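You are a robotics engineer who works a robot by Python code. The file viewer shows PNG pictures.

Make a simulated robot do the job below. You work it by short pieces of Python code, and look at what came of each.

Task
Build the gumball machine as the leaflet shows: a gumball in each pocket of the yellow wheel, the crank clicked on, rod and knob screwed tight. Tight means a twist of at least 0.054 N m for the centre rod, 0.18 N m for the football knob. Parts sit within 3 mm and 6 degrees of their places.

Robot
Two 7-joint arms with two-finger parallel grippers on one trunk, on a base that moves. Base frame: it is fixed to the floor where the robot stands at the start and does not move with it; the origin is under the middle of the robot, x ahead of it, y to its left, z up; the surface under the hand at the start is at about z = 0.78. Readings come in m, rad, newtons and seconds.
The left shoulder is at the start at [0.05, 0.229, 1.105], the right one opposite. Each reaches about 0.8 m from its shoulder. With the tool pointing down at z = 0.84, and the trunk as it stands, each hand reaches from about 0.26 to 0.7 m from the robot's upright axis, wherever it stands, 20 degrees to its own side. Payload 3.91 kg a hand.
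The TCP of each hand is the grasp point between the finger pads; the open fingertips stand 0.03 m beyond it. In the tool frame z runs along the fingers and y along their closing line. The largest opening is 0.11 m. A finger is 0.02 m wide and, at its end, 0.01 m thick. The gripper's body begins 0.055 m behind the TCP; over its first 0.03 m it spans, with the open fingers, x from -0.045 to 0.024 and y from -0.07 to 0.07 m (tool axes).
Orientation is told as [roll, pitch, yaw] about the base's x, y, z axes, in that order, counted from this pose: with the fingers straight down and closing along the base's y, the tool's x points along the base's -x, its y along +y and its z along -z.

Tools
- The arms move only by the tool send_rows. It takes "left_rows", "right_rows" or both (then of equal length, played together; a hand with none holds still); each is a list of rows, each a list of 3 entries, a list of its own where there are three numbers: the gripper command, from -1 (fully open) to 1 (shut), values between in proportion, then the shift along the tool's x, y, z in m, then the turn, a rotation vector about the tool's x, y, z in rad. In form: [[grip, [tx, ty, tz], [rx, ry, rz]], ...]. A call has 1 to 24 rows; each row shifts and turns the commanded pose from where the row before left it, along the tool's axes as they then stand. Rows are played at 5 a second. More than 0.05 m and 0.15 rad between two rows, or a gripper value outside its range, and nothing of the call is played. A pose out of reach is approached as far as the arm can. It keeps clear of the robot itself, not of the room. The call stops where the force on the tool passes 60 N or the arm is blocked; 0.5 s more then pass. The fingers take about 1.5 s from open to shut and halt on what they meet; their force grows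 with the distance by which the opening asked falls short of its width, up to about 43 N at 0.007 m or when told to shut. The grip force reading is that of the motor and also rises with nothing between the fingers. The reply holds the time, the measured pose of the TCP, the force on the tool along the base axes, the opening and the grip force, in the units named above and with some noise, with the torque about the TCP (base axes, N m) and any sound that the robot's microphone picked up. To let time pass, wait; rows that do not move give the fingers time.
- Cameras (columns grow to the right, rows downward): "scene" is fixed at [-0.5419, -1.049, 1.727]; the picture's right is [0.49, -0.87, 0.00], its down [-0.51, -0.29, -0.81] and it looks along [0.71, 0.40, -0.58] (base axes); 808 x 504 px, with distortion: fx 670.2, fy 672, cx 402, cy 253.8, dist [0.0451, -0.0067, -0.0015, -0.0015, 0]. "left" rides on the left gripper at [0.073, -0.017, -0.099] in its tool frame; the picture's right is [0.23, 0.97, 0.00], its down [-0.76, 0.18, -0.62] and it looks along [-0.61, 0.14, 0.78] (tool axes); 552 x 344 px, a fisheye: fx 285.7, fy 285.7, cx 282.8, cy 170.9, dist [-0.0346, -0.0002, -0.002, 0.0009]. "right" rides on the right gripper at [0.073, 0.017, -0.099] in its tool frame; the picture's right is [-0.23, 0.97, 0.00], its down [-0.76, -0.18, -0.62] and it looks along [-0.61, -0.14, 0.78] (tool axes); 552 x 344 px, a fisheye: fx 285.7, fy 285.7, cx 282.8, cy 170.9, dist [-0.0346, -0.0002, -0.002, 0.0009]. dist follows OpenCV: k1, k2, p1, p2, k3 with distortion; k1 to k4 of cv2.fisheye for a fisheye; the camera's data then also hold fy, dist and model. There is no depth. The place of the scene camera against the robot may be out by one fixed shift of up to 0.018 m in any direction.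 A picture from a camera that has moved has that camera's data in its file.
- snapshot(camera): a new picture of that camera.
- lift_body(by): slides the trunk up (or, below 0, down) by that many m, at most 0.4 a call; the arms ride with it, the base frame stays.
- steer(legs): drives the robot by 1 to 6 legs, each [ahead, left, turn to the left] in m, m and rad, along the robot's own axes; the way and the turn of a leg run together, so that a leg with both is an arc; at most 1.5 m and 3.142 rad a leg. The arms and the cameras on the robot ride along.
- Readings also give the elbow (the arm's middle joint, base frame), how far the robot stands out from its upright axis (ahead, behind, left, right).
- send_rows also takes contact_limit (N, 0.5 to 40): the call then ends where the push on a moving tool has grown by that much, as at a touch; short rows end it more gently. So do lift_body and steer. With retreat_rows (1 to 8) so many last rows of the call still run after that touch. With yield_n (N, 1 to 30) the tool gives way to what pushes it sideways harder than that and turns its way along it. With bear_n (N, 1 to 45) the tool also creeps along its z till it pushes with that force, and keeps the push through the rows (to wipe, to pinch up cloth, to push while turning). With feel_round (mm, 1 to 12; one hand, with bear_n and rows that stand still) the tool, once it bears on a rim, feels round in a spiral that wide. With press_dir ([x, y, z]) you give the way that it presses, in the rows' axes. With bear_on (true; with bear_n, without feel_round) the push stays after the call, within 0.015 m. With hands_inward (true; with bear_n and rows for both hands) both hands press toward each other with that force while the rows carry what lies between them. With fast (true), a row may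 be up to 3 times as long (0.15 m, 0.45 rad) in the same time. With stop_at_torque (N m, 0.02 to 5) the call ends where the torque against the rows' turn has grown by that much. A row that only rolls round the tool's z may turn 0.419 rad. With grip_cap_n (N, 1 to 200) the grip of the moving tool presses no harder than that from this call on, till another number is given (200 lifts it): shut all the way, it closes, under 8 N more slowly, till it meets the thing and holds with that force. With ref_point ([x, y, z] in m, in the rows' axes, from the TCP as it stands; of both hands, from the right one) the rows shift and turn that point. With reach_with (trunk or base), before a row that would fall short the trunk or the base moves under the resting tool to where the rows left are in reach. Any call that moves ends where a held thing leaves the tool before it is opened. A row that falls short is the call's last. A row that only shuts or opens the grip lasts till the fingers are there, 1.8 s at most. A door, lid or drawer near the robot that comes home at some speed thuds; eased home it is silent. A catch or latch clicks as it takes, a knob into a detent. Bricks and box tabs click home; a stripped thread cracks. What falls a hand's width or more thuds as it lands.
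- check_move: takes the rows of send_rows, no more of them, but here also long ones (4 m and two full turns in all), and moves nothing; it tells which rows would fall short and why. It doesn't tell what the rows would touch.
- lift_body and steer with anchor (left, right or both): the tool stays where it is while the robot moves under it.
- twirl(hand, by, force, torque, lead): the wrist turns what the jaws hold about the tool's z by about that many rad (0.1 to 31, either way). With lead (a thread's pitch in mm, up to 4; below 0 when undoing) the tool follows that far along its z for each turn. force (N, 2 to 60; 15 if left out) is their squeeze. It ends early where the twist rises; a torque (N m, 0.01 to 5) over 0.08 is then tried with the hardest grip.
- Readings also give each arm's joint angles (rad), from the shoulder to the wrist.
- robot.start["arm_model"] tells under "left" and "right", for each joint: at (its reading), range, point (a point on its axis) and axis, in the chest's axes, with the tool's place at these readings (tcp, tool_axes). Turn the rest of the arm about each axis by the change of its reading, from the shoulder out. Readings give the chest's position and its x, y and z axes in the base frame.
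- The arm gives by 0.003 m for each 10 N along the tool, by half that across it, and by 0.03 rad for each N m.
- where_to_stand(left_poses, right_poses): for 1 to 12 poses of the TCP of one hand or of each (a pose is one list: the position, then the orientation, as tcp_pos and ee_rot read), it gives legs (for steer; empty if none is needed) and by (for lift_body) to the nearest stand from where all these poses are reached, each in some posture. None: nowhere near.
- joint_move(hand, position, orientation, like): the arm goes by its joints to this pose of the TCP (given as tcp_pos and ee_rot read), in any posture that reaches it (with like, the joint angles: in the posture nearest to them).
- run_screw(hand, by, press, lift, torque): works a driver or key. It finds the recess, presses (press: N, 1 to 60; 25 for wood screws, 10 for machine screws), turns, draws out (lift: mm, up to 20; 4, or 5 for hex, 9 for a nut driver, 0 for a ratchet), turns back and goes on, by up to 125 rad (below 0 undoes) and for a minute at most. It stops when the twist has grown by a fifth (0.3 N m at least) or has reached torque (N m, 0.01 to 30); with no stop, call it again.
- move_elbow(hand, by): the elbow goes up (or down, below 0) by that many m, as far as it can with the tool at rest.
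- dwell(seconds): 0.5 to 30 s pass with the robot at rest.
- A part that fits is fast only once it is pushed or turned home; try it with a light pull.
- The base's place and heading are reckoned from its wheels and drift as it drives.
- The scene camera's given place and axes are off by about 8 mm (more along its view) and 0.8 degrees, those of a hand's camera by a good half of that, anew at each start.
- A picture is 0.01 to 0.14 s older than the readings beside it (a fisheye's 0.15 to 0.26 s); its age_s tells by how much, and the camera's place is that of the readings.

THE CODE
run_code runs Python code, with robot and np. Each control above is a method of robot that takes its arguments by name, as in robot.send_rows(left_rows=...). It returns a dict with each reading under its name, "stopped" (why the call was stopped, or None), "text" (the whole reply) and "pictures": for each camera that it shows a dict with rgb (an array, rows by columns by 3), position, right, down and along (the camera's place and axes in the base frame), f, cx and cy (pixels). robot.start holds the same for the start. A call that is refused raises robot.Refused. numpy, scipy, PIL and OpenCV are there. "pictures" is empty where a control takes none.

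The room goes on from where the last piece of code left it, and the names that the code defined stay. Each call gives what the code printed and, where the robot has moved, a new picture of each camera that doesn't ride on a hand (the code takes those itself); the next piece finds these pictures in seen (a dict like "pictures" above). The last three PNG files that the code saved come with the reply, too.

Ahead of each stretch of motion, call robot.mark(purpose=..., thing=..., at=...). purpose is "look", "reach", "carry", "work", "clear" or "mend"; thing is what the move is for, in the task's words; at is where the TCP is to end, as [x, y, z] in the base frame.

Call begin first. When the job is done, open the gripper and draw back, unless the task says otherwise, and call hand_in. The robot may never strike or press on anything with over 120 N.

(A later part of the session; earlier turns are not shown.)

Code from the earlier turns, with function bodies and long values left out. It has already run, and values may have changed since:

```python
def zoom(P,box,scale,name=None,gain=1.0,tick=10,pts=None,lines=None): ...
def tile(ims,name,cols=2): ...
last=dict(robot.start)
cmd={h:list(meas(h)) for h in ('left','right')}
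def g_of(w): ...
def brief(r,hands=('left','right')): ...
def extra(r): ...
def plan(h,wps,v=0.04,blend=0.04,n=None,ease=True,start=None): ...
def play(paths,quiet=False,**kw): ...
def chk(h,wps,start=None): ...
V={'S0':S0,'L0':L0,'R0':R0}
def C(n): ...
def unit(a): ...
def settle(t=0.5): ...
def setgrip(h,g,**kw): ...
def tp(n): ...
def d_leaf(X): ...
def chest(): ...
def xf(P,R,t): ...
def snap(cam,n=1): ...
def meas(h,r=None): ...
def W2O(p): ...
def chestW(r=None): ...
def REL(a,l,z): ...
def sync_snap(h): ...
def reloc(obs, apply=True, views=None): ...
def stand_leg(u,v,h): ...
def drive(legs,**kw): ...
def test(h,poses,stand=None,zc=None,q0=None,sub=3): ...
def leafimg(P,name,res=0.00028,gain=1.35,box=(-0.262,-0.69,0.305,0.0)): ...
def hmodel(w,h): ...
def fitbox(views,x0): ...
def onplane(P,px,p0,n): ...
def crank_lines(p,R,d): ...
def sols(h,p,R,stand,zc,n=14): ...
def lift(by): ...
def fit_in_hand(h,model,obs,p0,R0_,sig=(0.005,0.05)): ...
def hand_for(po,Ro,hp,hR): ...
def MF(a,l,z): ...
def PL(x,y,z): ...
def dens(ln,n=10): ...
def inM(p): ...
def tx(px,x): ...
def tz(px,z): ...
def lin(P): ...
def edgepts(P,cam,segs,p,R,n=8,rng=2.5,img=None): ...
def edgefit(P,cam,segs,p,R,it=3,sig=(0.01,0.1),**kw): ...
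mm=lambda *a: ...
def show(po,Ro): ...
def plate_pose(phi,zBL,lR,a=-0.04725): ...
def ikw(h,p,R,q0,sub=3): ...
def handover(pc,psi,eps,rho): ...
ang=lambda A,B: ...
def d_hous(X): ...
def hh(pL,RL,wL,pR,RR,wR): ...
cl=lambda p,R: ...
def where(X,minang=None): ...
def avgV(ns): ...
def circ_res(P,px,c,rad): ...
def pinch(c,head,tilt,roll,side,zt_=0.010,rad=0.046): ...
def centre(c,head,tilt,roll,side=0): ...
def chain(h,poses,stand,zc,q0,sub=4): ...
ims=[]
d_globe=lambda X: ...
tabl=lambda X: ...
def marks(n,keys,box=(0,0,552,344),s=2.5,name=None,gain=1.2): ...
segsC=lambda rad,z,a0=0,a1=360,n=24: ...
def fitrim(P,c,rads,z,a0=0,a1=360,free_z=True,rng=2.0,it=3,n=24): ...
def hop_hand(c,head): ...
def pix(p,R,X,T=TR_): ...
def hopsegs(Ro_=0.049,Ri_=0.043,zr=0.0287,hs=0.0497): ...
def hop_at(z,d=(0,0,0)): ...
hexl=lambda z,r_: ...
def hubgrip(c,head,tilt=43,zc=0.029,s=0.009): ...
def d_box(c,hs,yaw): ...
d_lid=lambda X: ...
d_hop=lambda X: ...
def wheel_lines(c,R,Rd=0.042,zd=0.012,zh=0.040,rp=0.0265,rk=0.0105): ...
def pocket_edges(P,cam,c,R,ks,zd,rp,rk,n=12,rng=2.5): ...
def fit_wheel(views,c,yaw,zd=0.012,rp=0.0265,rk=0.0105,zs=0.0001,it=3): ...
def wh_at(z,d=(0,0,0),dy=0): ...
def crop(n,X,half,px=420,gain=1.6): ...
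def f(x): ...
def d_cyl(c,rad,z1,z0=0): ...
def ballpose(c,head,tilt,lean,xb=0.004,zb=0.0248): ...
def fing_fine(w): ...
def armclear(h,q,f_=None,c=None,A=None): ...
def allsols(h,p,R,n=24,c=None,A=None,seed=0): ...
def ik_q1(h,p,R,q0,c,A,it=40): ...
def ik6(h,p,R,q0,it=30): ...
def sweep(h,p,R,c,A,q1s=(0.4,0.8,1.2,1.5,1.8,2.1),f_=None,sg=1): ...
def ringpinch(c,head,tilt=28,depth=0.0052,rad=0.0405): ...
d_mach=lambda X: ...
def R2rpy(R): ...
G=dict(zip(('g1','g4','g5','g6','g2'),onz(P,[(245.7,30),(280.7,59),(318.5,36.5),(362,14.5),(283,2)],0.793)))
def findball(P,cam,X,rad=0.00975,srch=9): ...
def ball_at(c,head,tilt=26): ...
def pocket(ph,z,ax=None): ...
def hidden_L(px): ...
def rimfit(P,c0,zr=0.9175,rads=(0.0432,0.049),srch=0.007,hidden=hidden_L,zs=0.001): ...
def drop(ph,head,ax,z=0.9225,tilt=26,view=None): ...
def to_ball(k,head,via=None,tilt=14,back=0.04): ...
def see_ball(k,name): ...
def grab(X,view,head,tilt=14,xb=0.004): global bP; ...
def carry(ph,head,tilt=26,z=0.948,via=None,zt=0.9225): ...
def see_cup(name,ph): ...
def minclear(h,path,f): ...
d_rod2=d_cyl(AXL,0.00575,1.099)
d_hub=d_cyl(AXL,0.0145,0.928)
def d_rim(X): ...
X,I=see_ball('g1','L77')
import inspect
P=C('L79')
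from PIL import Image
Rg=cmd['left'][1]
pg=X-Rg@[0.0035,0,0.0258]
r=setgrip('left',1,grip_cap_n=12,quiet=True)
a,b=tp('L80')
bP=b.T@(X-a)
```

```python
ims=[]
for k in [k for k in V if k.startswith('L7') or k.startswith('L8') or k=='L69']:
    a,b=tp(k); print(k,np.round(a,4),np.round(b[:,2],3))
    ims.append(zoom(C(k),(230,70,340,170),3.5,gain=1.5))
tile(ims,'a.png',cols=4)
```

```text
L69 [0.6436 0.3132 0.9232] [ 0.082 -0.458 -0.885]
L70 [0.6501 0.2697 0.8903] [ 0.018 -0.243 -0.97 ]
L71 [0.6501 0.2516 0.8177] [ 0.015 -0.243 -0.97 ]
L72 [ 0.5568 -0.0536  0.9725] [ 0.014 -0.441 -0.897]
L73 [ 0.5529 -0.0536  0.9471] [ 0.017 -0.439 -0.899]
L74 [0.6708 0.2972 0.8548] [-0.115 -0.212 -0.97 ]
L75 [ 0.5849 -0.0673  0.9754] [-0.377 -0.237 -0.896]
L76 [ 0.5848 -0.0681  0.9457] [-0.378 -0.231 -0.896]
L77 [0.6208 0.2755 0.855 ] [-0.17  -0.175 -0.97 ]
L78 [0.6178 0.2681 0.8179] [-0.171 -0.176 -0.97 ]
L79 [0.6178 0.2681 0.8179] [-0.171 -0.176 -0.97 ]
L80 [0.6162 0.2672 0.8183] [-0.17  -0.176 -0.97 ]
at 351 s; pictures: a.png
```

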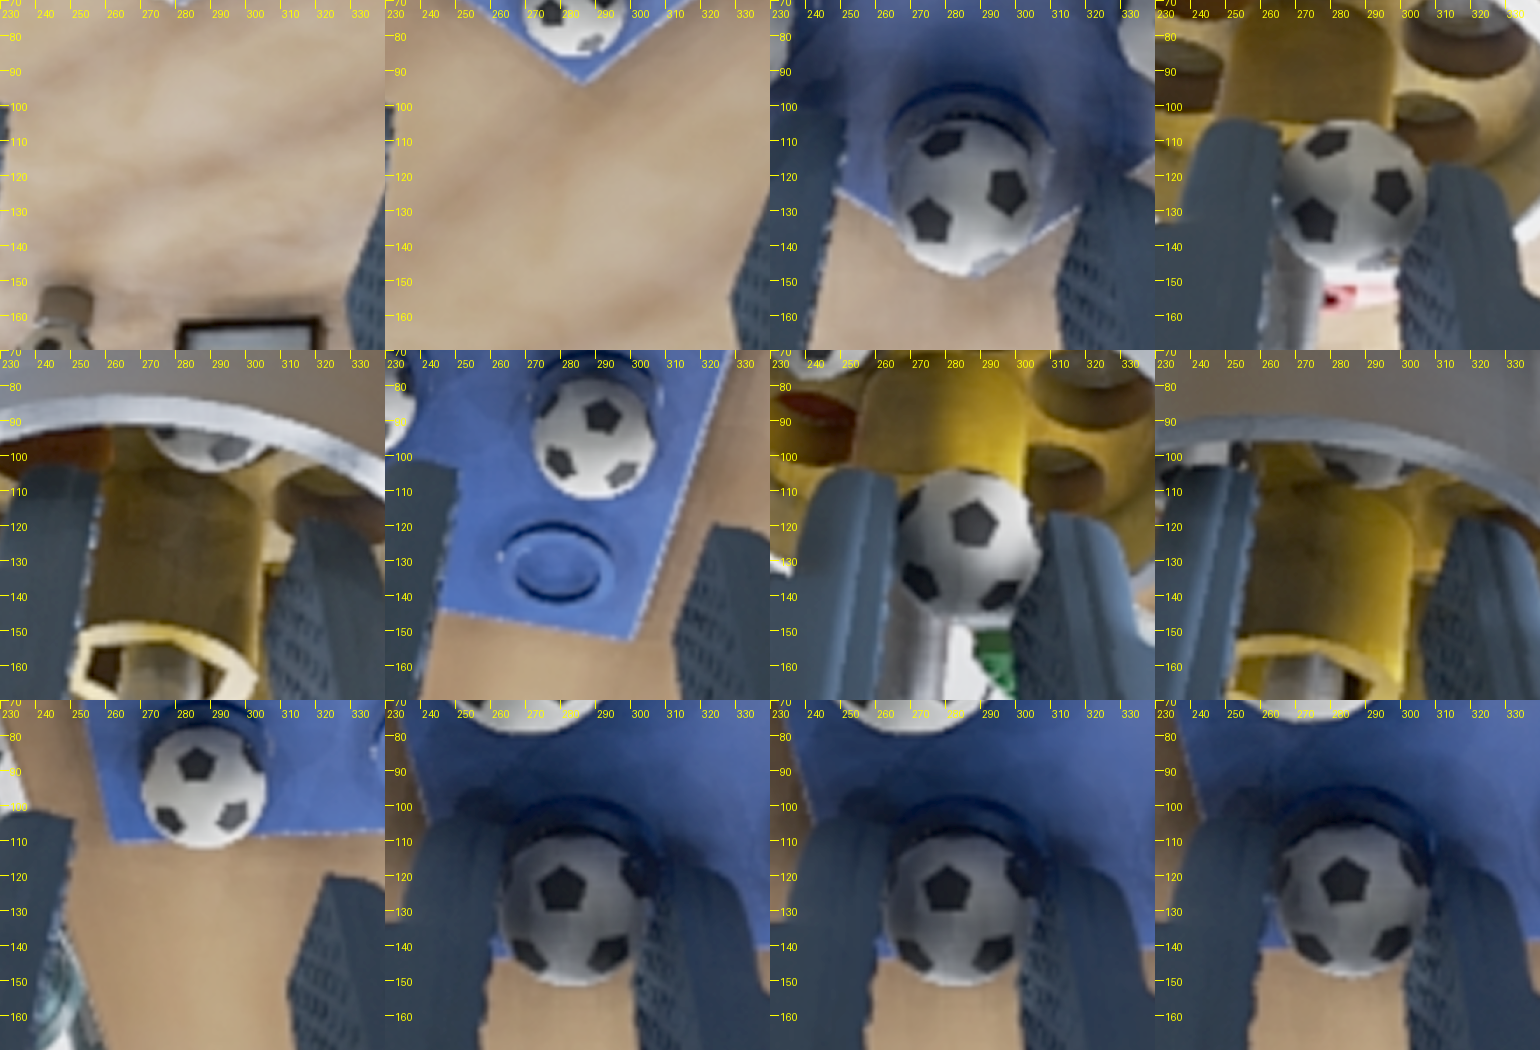

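```python
a,b=tp('L80'); p0,Rg=cmd['left']
pg=p0+[0,0,0.0019]
robot.mark(purpose='mend',thing='gumball',at=W2O(pg))
r=play({'left':[(p0+[0,0,0.0005],Rg,g_of(0.026)),(pg,Rg,g_of(0.026))]},quiet=True)
r=setgrip('left',1,grip_cap_n=12,quiet=True)
V['L81']=snap('left',3); a,b=tp('L81'); bP=b.T@(X-a); bP[1]=0; print(a,'ball in tool',np.round(bP*1000,1),'opening',r['left_opening'],r['left_wrist_force'])
zoom(C('L81'),(190,40,390,190),5,'a.png',gain=1.3)
```

```text
[0.6162 0.2693 0.8202] ball in tool [ 2.7  0.  27.4] opening 0.0186 [0.2, -0.5, 0.7]
at 353 s; pictures: scene, a.png
```

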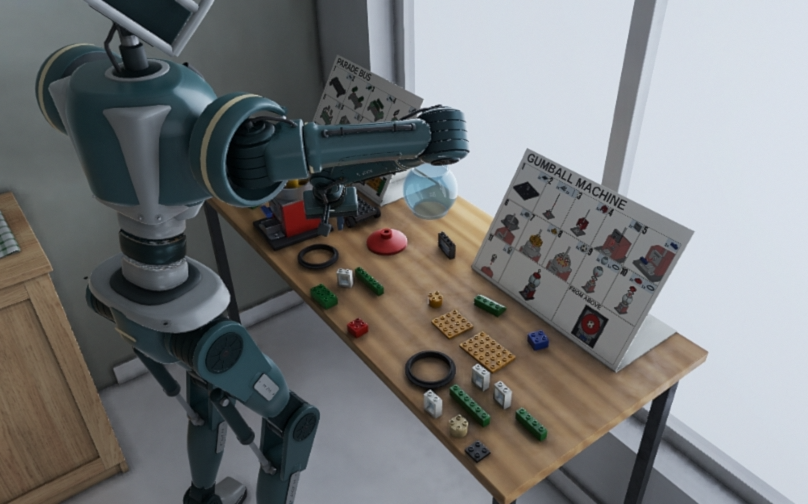

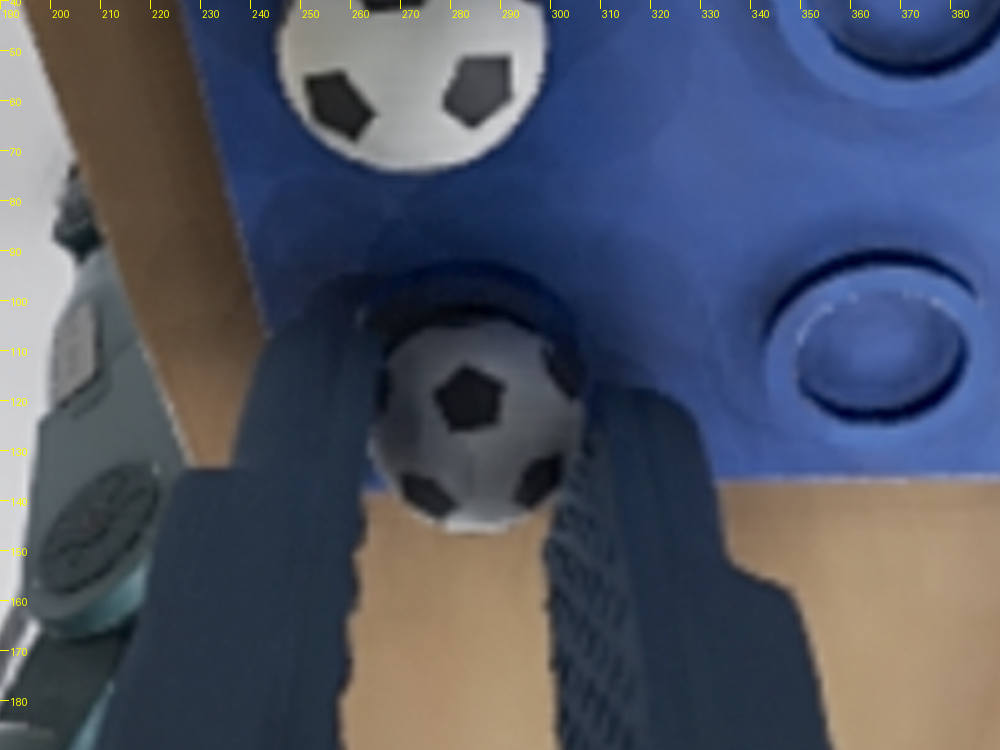

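```python
bP=np.array([0.0030,0,0.0268])
HD3=-186.7
pa=carry(-28.7,HD3,tilt=28,z=0.958,via=[ball_at(pocket(-28.7,0.985)+0.07*unit(35),-175,26)+(1,)])
print(chk({'left':pa}) if False else '')
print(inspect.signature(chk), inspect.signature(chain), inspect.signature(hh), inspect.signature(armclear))
print(min(hh(p,R,0.02,cmd['right'][0],cmd['right'][1],0.02) if np.isscalar(hh(p,R,0.02,cmd['right'][0],cmd['right'][1],0.02)) else hh(p,R,0.02,cmd['right'][0],cmd['right'][1],0.02)[0] for p,R,g in pa[-4:]))
```

```text
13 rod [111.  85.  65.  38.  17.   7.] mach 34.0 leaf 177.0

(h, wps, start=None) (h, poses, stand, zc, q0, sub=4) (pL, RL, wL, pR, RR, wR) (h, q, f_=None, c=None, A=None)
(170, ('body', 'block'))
at 353 s; pictures: none, as the robot has not moved
```

```python
robot.mark(purpose='carry',thing='gumball',at=W2O(ball_at(pocket(-28.7,0.9325),HD3,28)[0]))
r=play({'left':pa},quiet=True); settle(); brief(last,['left'])
ax,I=see_cup('L82',-28.7); I.save('a.png')
Image.fromarray(C('L82')['rgb']).resize((1104,688)).save('b.png')
```

```text
t=356.8 stop=None
 left p=[ 0.5908 -0.1079  0.9842] rpy=[  0.4 -28.1 172.3] F=[0.4, 0.7, 0.5] T=[0.01, 0.04, -0.01] open=0.0186 gf=12.3 q=[ 1.37  0.28 -1.5   1.26  1.79 -1.8  -2.15]
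cup [ 0.5543 -0.0863  0.9186] 0.51 ball vs pocket [ 1.   0.  35.9] arm (57, 62, 177) [ 1.37  0.28 -1.5   1.26  1.79 -1.8  -2.15]
at 357 s; pictures: scene, a.png, b.png
```

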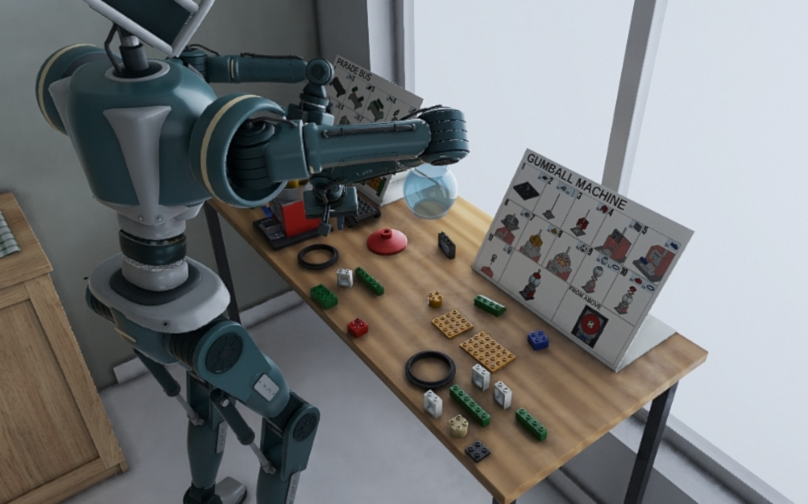

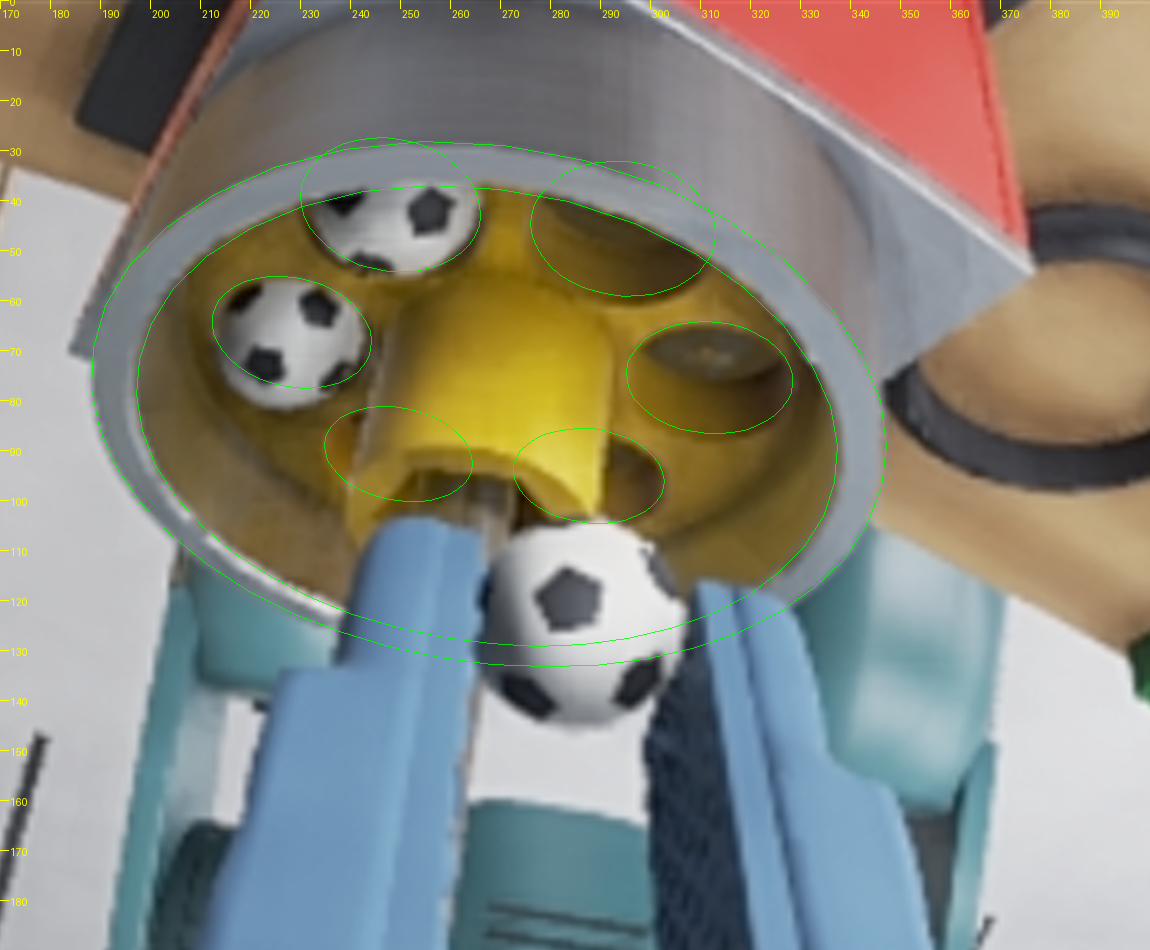

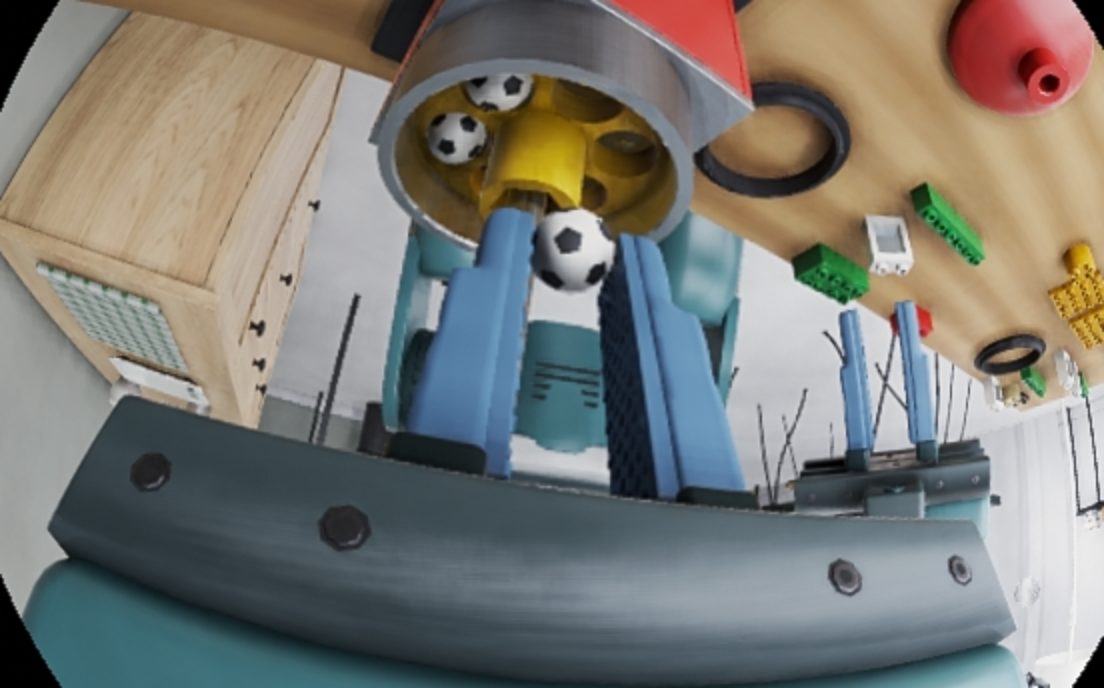

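```python
p1,R1=ball_at(pocket(-28.7,0.930,ax),HD3,28)
print('rod',minclear('left',[(p1,R1,g_of(0.026))],d_rod2),'hub',minclear('left',[(p1,R1,g_of(0.026))],d_hub),'rim',minclear('left',[(p1,R1,g_of(0.026))],d_rim))
r,e=drop(-28.7,HD3,ax,z=0.930,tilt=28,view='L82')
V['L83']=snap('left',3); zoom(C('L83'),(170,0,400,190),5,'a.png',gain=1.3); brief(last,['left'])
```

```text
rod [9.] hub [5.] rim [5.]
ball error [-0.3  0.5  0.5] None
t=358.4 stop=None
 left p=[ 0.5904 -0.1074  0.9564] rpy=[  0.4 -28.1 172.3] F=[0.7, -0.6, -1.5] T=[-0.01, 0.02, 0.03] open=0.0186 gf=11.6 q=[ 1.32  0.27 -1.51  1.23  1.75 -1.77 -2.18]
at 358 s; pictures: scene, a.png
```

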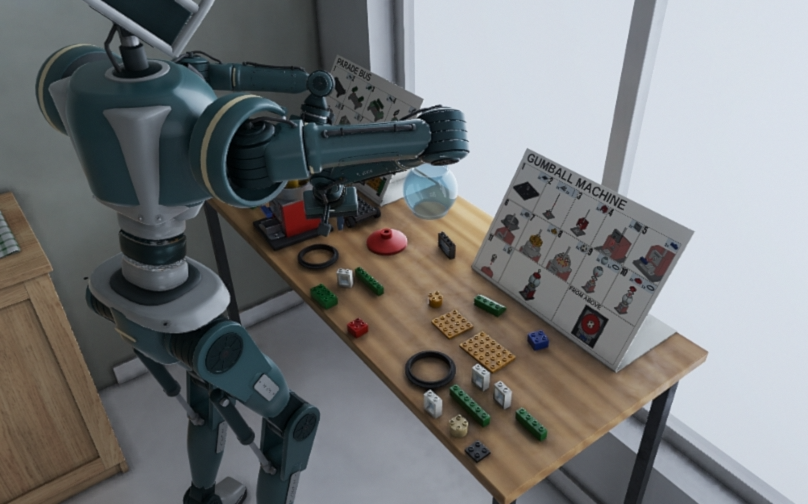

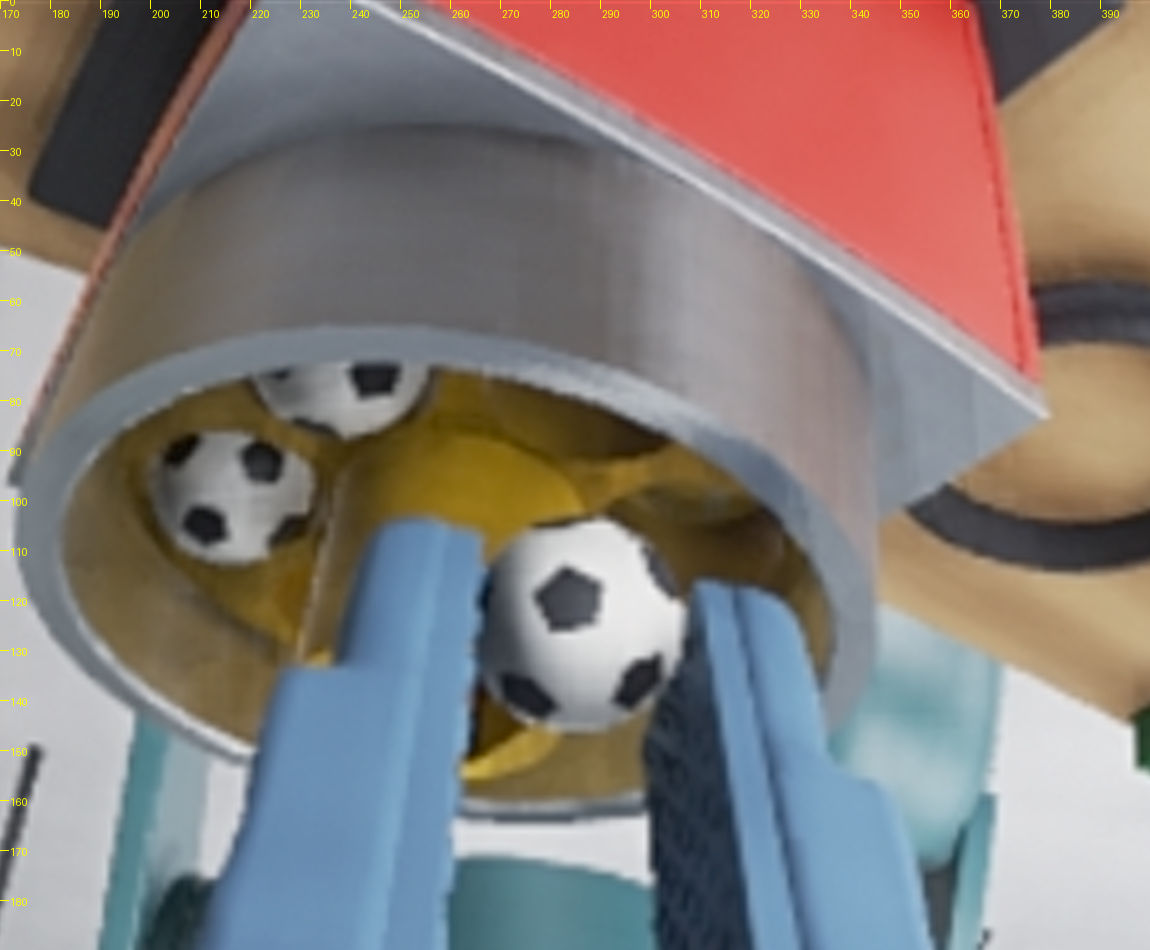

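```python
r=setgrip('left',g_of(0.026),quiet=True); extra(r); brief(r,['left'])
import time; time.sleep(0.4)
V['L84']=snap('left',3); zoom(C('L84'),(170,0,400,190),5,'a.png',gain=1.3)
```

```text
> left joints allow a turn about the tool's z of: [0.698, -5.585]
  > stops so far: 1
t=358.9 stop=None
 left p=[ 0.5905 -0.1075  0.9562] rpy=[ -0.1 -28.4 172.5] F=[0.7, 0.3, -0.4] T=[0.0, -0.02, -0.01] open=0.0258 gf=0.2 q=[ 1.32  0.26 -1.52  1.22  1.75 -1.77 -2.18]
at 359 s; pictures: scene, a.png
```

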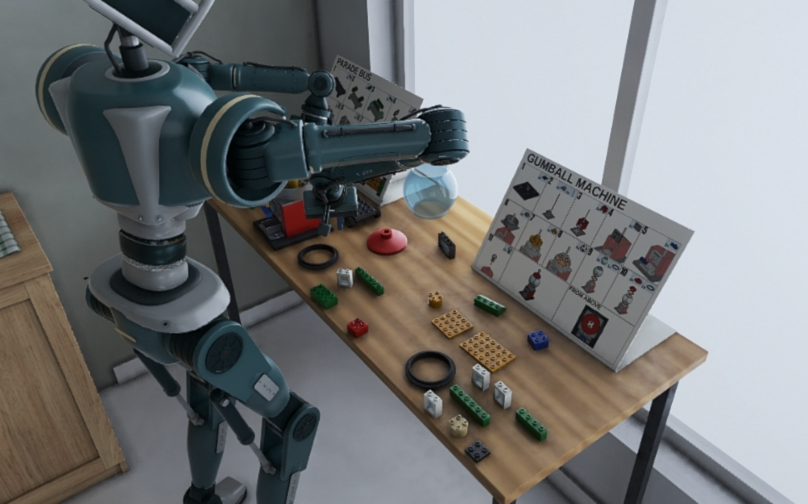

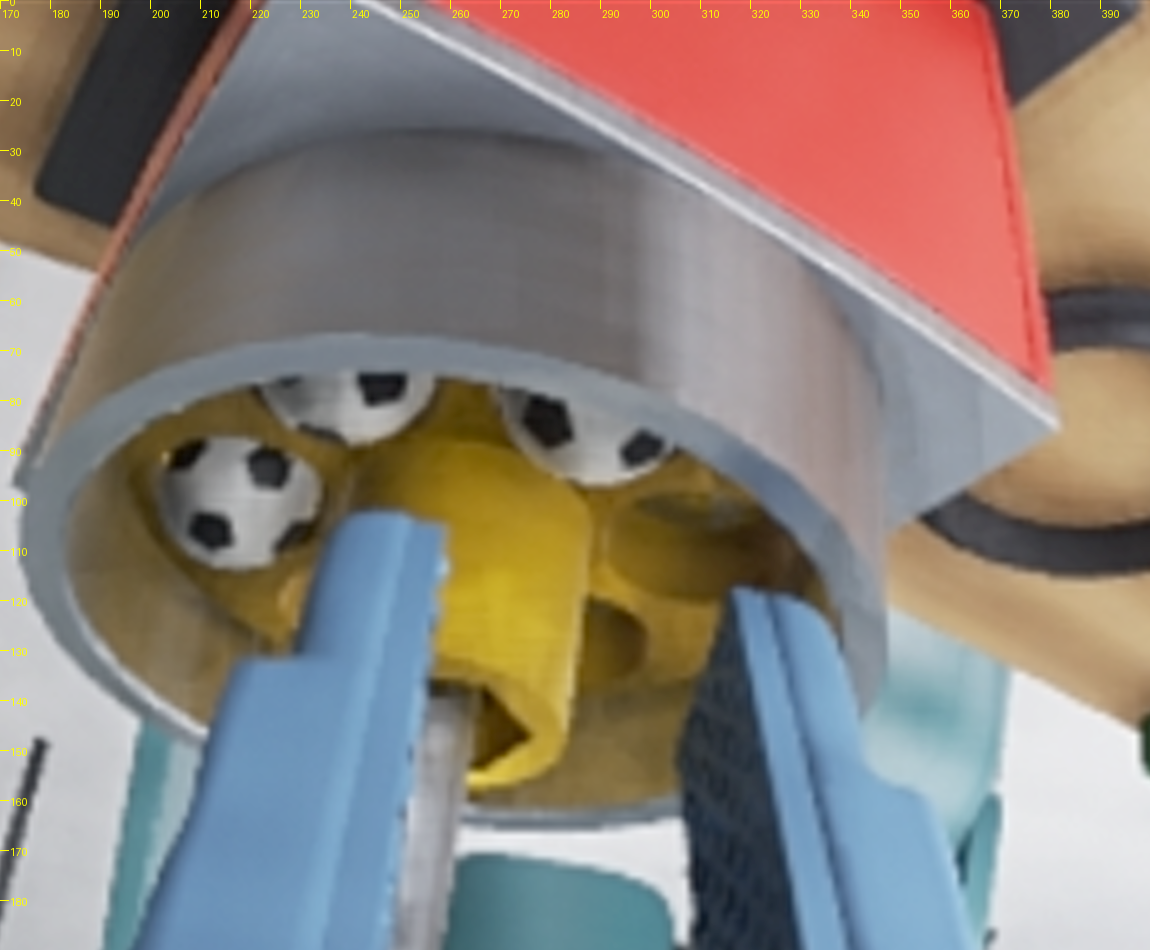

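```python
l0,R0_=cmd['left']
for hdg in (-95,-80,-60):
    pg,Rg=ballpose(G['g2'],hdg,14,0,xb=0.004,zb=0.026)
    via=[ball_at(pocket(-28.7,0.99)+0.075*unit(35),-172,26)+(g_of(0.03),)]
    wl=[(l0-0.035*R0_[:,2]+[0,0,0.005],R0_,g_of(0.027))]+via+[(pg-0.085*Rg[:,2]+0.03*unit(-105)+[0,0,0.015],Rg,g_of(0.033)),(pg-0.04*Rg[:,2],Rg,g_of(0.033)),(pg,Rg,0),(pg+[0,0,0.06],Rg,0),
        ball_at(pocket(151.3,0.975)+0.06*unit(110),-28.7,26)+(0,),ball_at(pocket(151.3,0.9225),-28.7,26)+(0,)]
    print(hdg); chk('left',wl)
    pa=plan('left',wl,v=0.042,blend=0.04); print(minclear('left',pa,d_rod2),minclear('left',pa,d_leaf).min())
```

```text
-95
every row is in reach
[ 17.  39.  59.  74.  90. 113. 139. 168. 197. 226. 257. 288. 320. 350. 367. 366. 361. 330. 294. 259. 222. 185. 149. 114.  84.  58.  34.  23.  15.] 168.0
-80
every row is in reach
[ 17.  39.  58.  73.  84. 101. 121. 144. 167. 191. 216. 241. 267. 290. 314. 338. 360. 366. 360. 341. 304. 265. 226. 187. 150. 115.  83.  56.  34.  23.  15.] 168.0
-60
every row is in reach
[ 17.  39.  58.  72.  80.  92. 107. 124. 143. 162. 182. 202. 221. 239. 258. 277. 296. 316. 332. 350. 355. 350. 328. 290. 253. 216. 181. 147. 112.  81.  55.
  33.  23.  15.] 168.0
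at 359 s; pictures: scene
```

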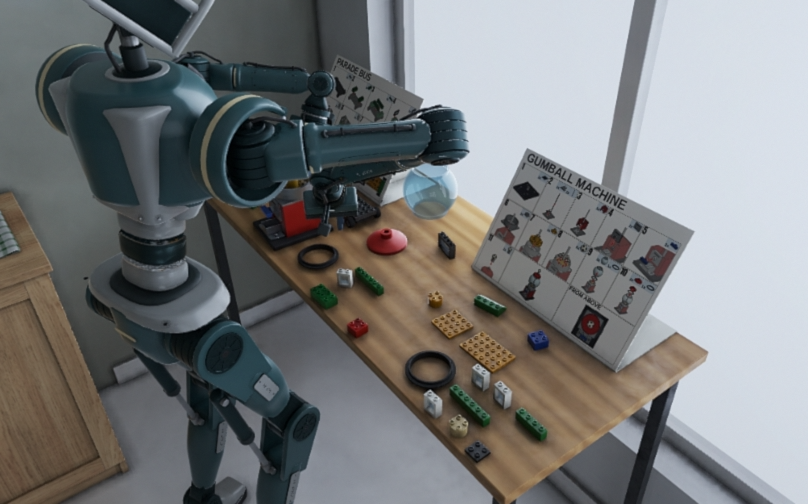

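```python
def grab(X,view,head,tilt=14,xb=0.004,zb=0.0264):
    global bP
    a,b=tp(view); cmd['left'][0]=a
    pg,Rg=ballpose(X,head,tilt,0,xb=xb,zb=zb); d0=(pg-a)@Rg[:,2]
    r=play({'left':[(pg-d*Rg[:,2],Rg,g_of(0.030)) for d in (d0*0.68,d0*0.3,d0*0.07,0)]},quiet=True)
    r=setgrip('left',1,grip_cap_n=12,quiet=True)
    V['Lg']=snap('left',3); a,b=tp('Lg'); bP=b.T@(X-a); bP[1]=0; print('ball in tool',np.round(bP*1000,1),'opening',r['left_opening'],r['left_wrist_force'])
    return r
r=to_ball('g2',-85,via=[ball_at(pocket(-28.7,0.99)+0.075*unit(35),-172,26)+(g_of(0.03),)],back=0.035)
X,I=see_ball('g2','L85'); I.save('a.png')
```

```text
18 rod 17.0 mach 51.0
t=363.6 stop=None
 left p=[0.6381 0.306  0.8567] rpy=[  0.  -14.2 -85.9] F=[0.3, 1.1, -1.1] T=[-0.01, 0.03, -0.01] open=0.0328 gf=0.1 q=[ 1.03  1.2  -1.45  1.23  1.79 -1.11 -1.48]
g2 [286.9  93.2] 36 shift [-0.1 -0.2  0. ] dia 20.5
at 364 s; pictures: scene, a.png
```

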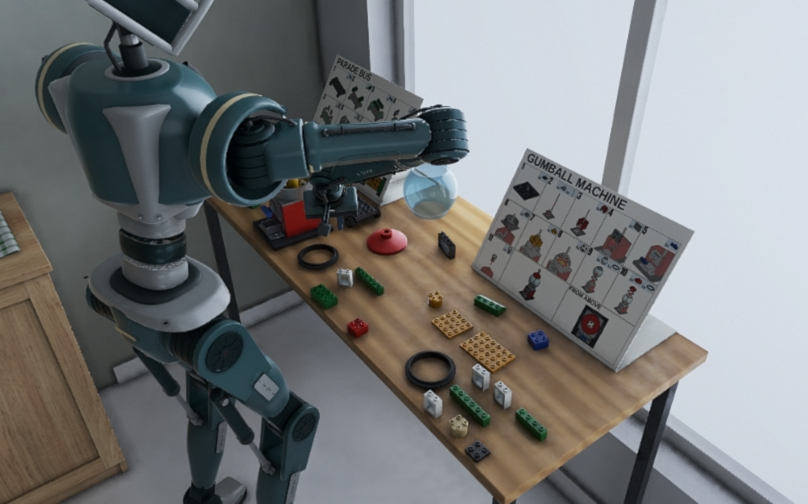

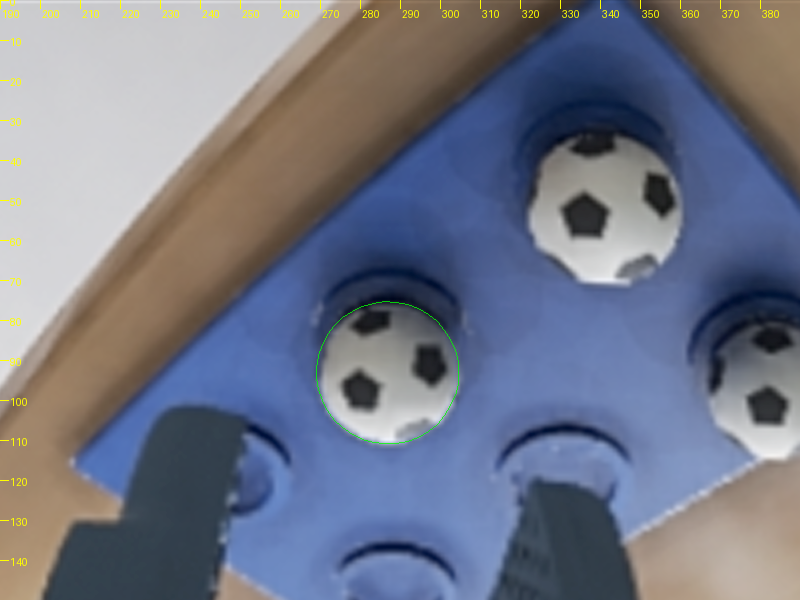

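```python
r=grab(X,'L85',-85)
if 0.0175<r['left_opening']<0.0195:
    pa=carry(151.3,-28.7,tilt=26,z=0.950,via=[ball_at(pocket(151.3,0.977)+0.06*unit(110),-28.7,26)+(1,)])
    robot.mark(purpose='carry',thing='gumball',at=W2O(ball_at(pocket(151.3,0.9225),-28.7,26)[0]))
    r=play({'left':pa},quiet=True); settle(); brief(last,['left'])
    ax,I=see_cup('L86',151.3); I.save('a.png')
else:
    zoom(C('Lg'),(190,40,390,190),5,'a.png',gain=1.3)
```

```text
ball in tool [ 3.7  0.  25.9] opening 0.0188 [0.5, 0.0, -0.3]
13 rod [131. 100.  70.  38.  18.  11.] mach 26.0 leaf 287.0
t=369.3 stop=None
 left p=[ 0.5268 -0.0776  0.9758] rpy=[ -0.1 -25.8 -29.6] F=[-0.3, 0.1, 0.1] T=[-0.03, -0.03, -0.03] open=0.0188 gf=11.2 q=[ 1.16  0.71 -1.48  2.3   0.81 -1.46  1.17]
cup [ 0.5533 -0.0885  0.9176] 0.44 ball vs pocket [ 0.7 -2.8 26. ] arm (73, 50, 288) [ 1.16  0.71 -1.48  2.3   0.81 -1.46  1.17]
at 369 s; pictures: scene, a.png
```

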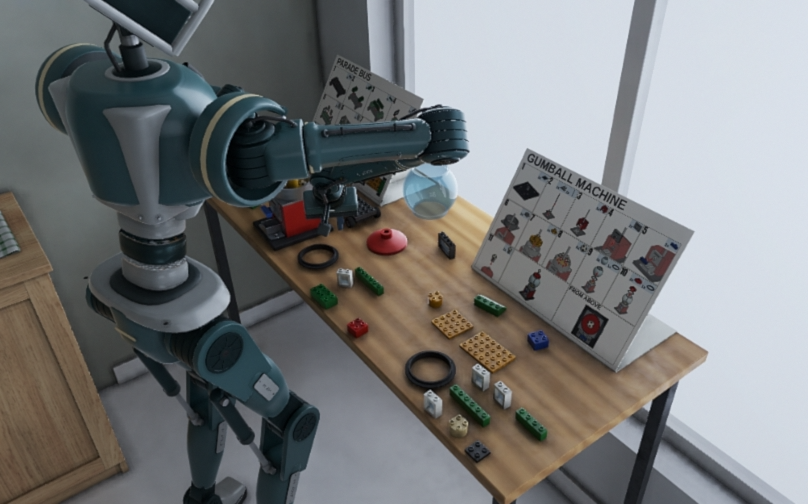

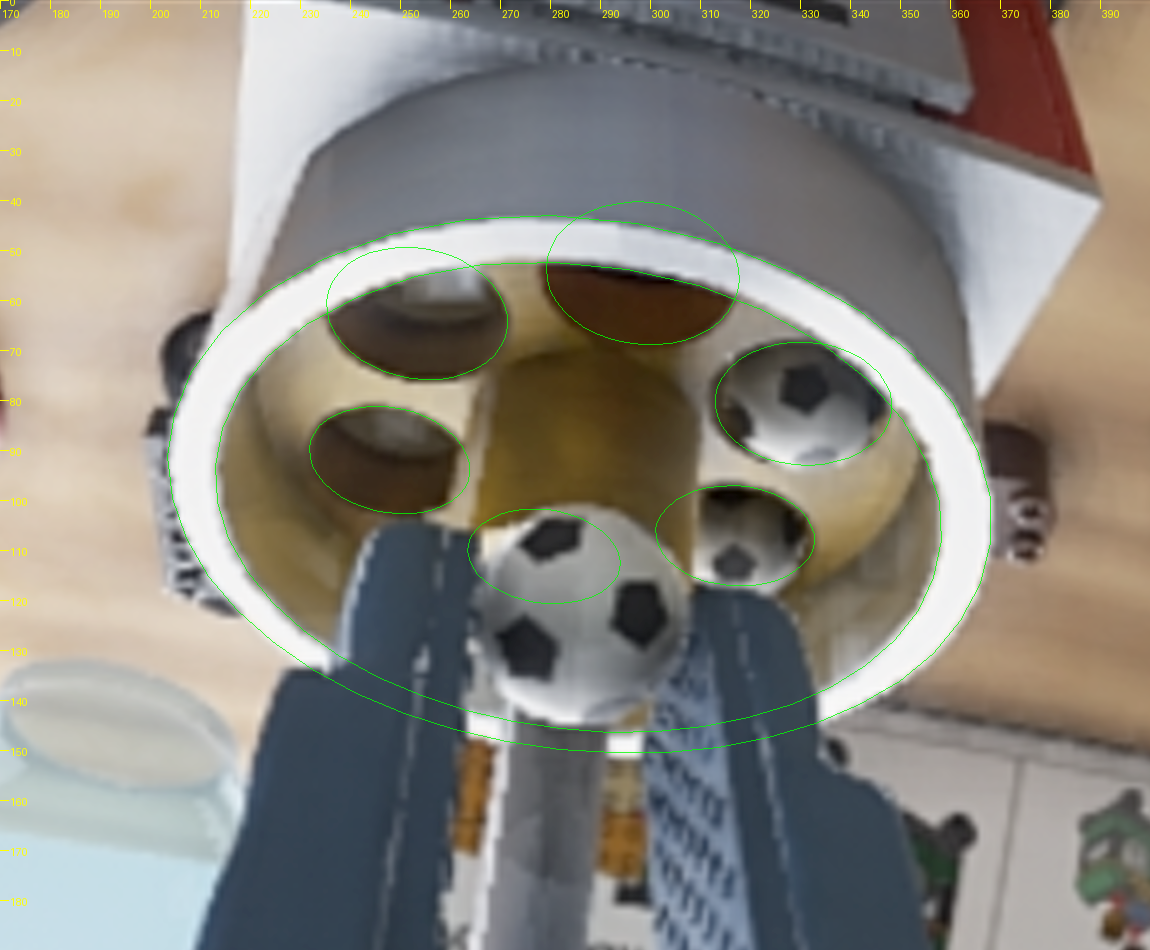

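```python
p1,R1=ball_at(pocket(151.3,0.9235,ax),-28.7,26)
print('rod',minclear('left',[(p1,R1,g_of(0.026))],d_rod2),'hub',minclear('left',[(p1,R1,g_of(0.026))],d_hub),'rim',minclear('left',[(p1,R1,g_of(0.026))],d_rim))
r,e=drop(151.3,-28.7,ax,z=0.9235,tilt=26,view='L86')
ims=[zoom(snap('left',3),(200,20,380,170),4,gain=1.3)]
if np.linalg.norm(e[:2])<0.0016 and not r['stopped']:
    r=setgrip('left',g_of(0.026),quiet=True); extra(r); brief(r,['left']); time.sleep(0.4)
    V['L87']=snap('left',3); ims.append(zoom(C('L87'),(200,20,380,170),4,gain=1.3))
tile(ims,'a.png')
```

```text
rod [12.] hub [3.] rim [4.]
ball error [1.  2.1 2.3] None
at 371 s; pictures: scene, a.png
```

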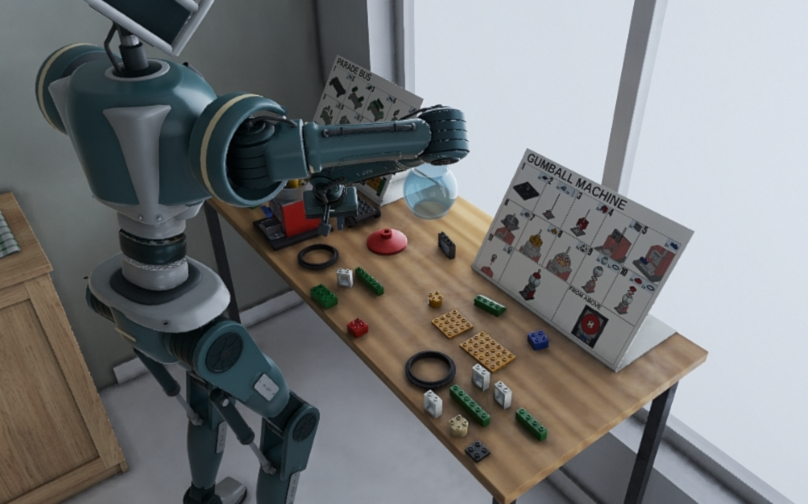

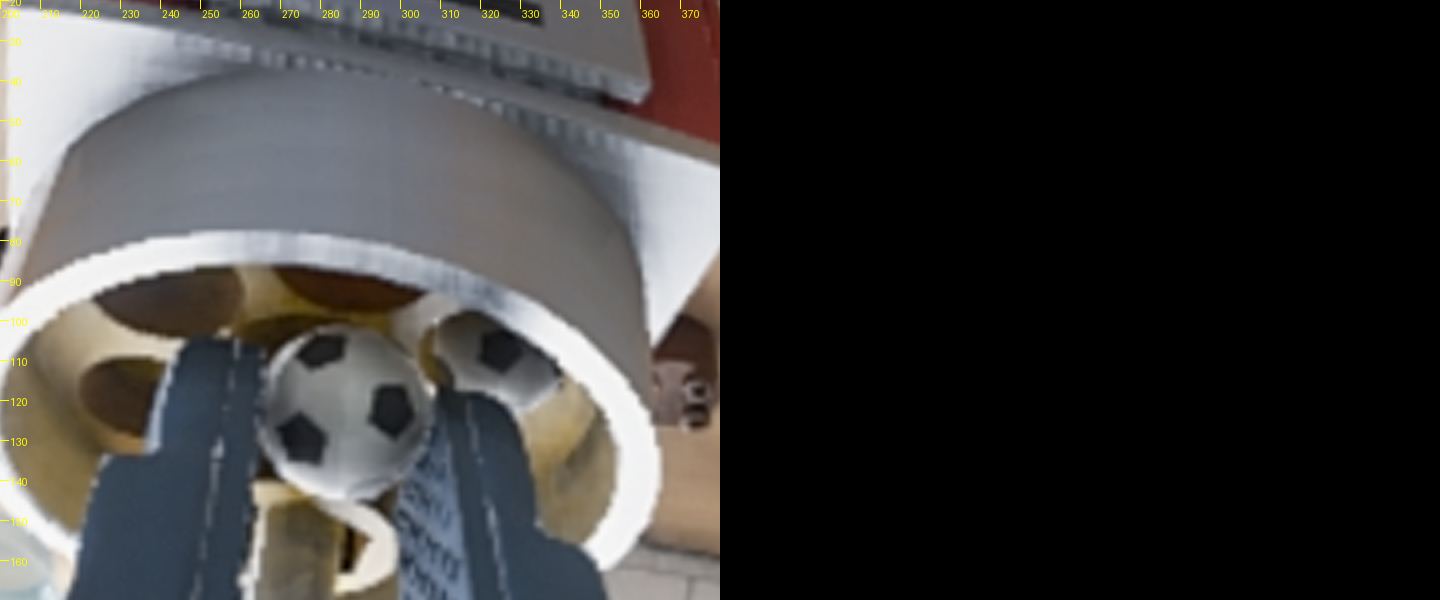

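```python
ax2,I=see_cup('L87',151.3); I.save('a.png'); brief(last,['left']); print(tp('L87')[0]-cmd['left'][0])
```

```text
cup [ 0.554  -0.0867  0.9172] 0.52 ball vs pocket [0.4 0.4 3.3] arm (67, 44, 291) [ 1.11  0.72 -1.52  2.28  0.74 -1.41  1.16]
t=370.8 stop=None
 left p=[ 0.5273 -0.0751  0.9514] rpy=[ -0.1 -25.9 -29.5] F=[0.2, -0.2, -0.3] T=[0.02, -0.03, 0.02] open=0.0188 gf=11.4 q=[ 1.11  0.72 -1.52  2.28  0.74 -1.41  1.16]
[0.0011 0.0021 0.0023]
at 371 s; pictures: a.png
```

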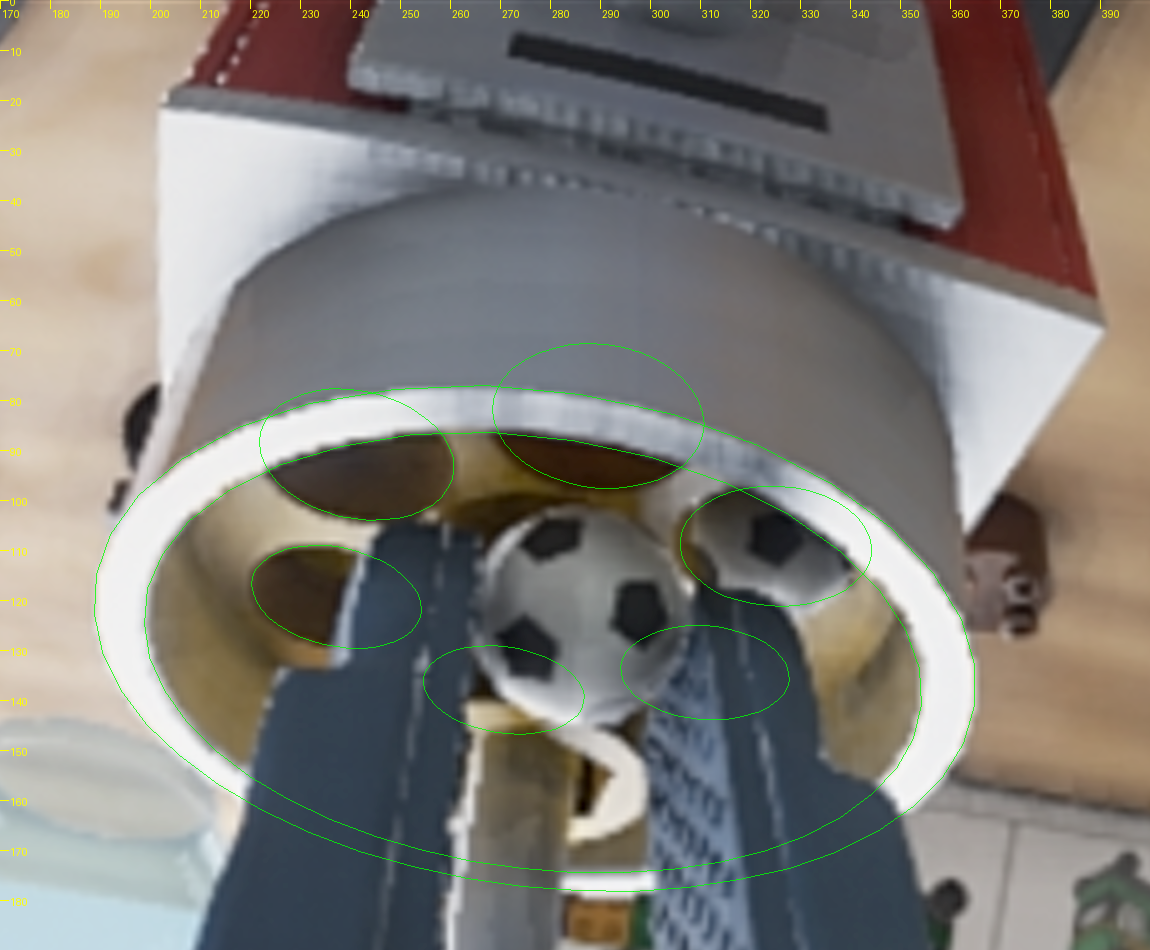

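```python
r=setgrip('left',g_of(0.026),quiet=True); extra(r); brief(r,['left']); time.sleep(0.4)
V['L88']=snap('left',3); zoom(C('L88'),(170,0,400,190),5,'a.png',gain=1.3)
```

```text
> left joints allow a turn about the tool's z of: [4.887, -2.967]
  > stops so far: 1
t=371.4 stop=None
 left p=[ 0.5274 -0.0751  0.9512] rpy=[ -0.1 -25.9 -29.5] F=[-0.4, 0.2, 0.3] T=[-0.01, 0.01, -0.01] open=0.0259 gf=0.0 q=[ 1.11  0.72 -1.52  2.28  0.74 -1.41  1.16]
at 372 s; pictures: scene, a.png
```

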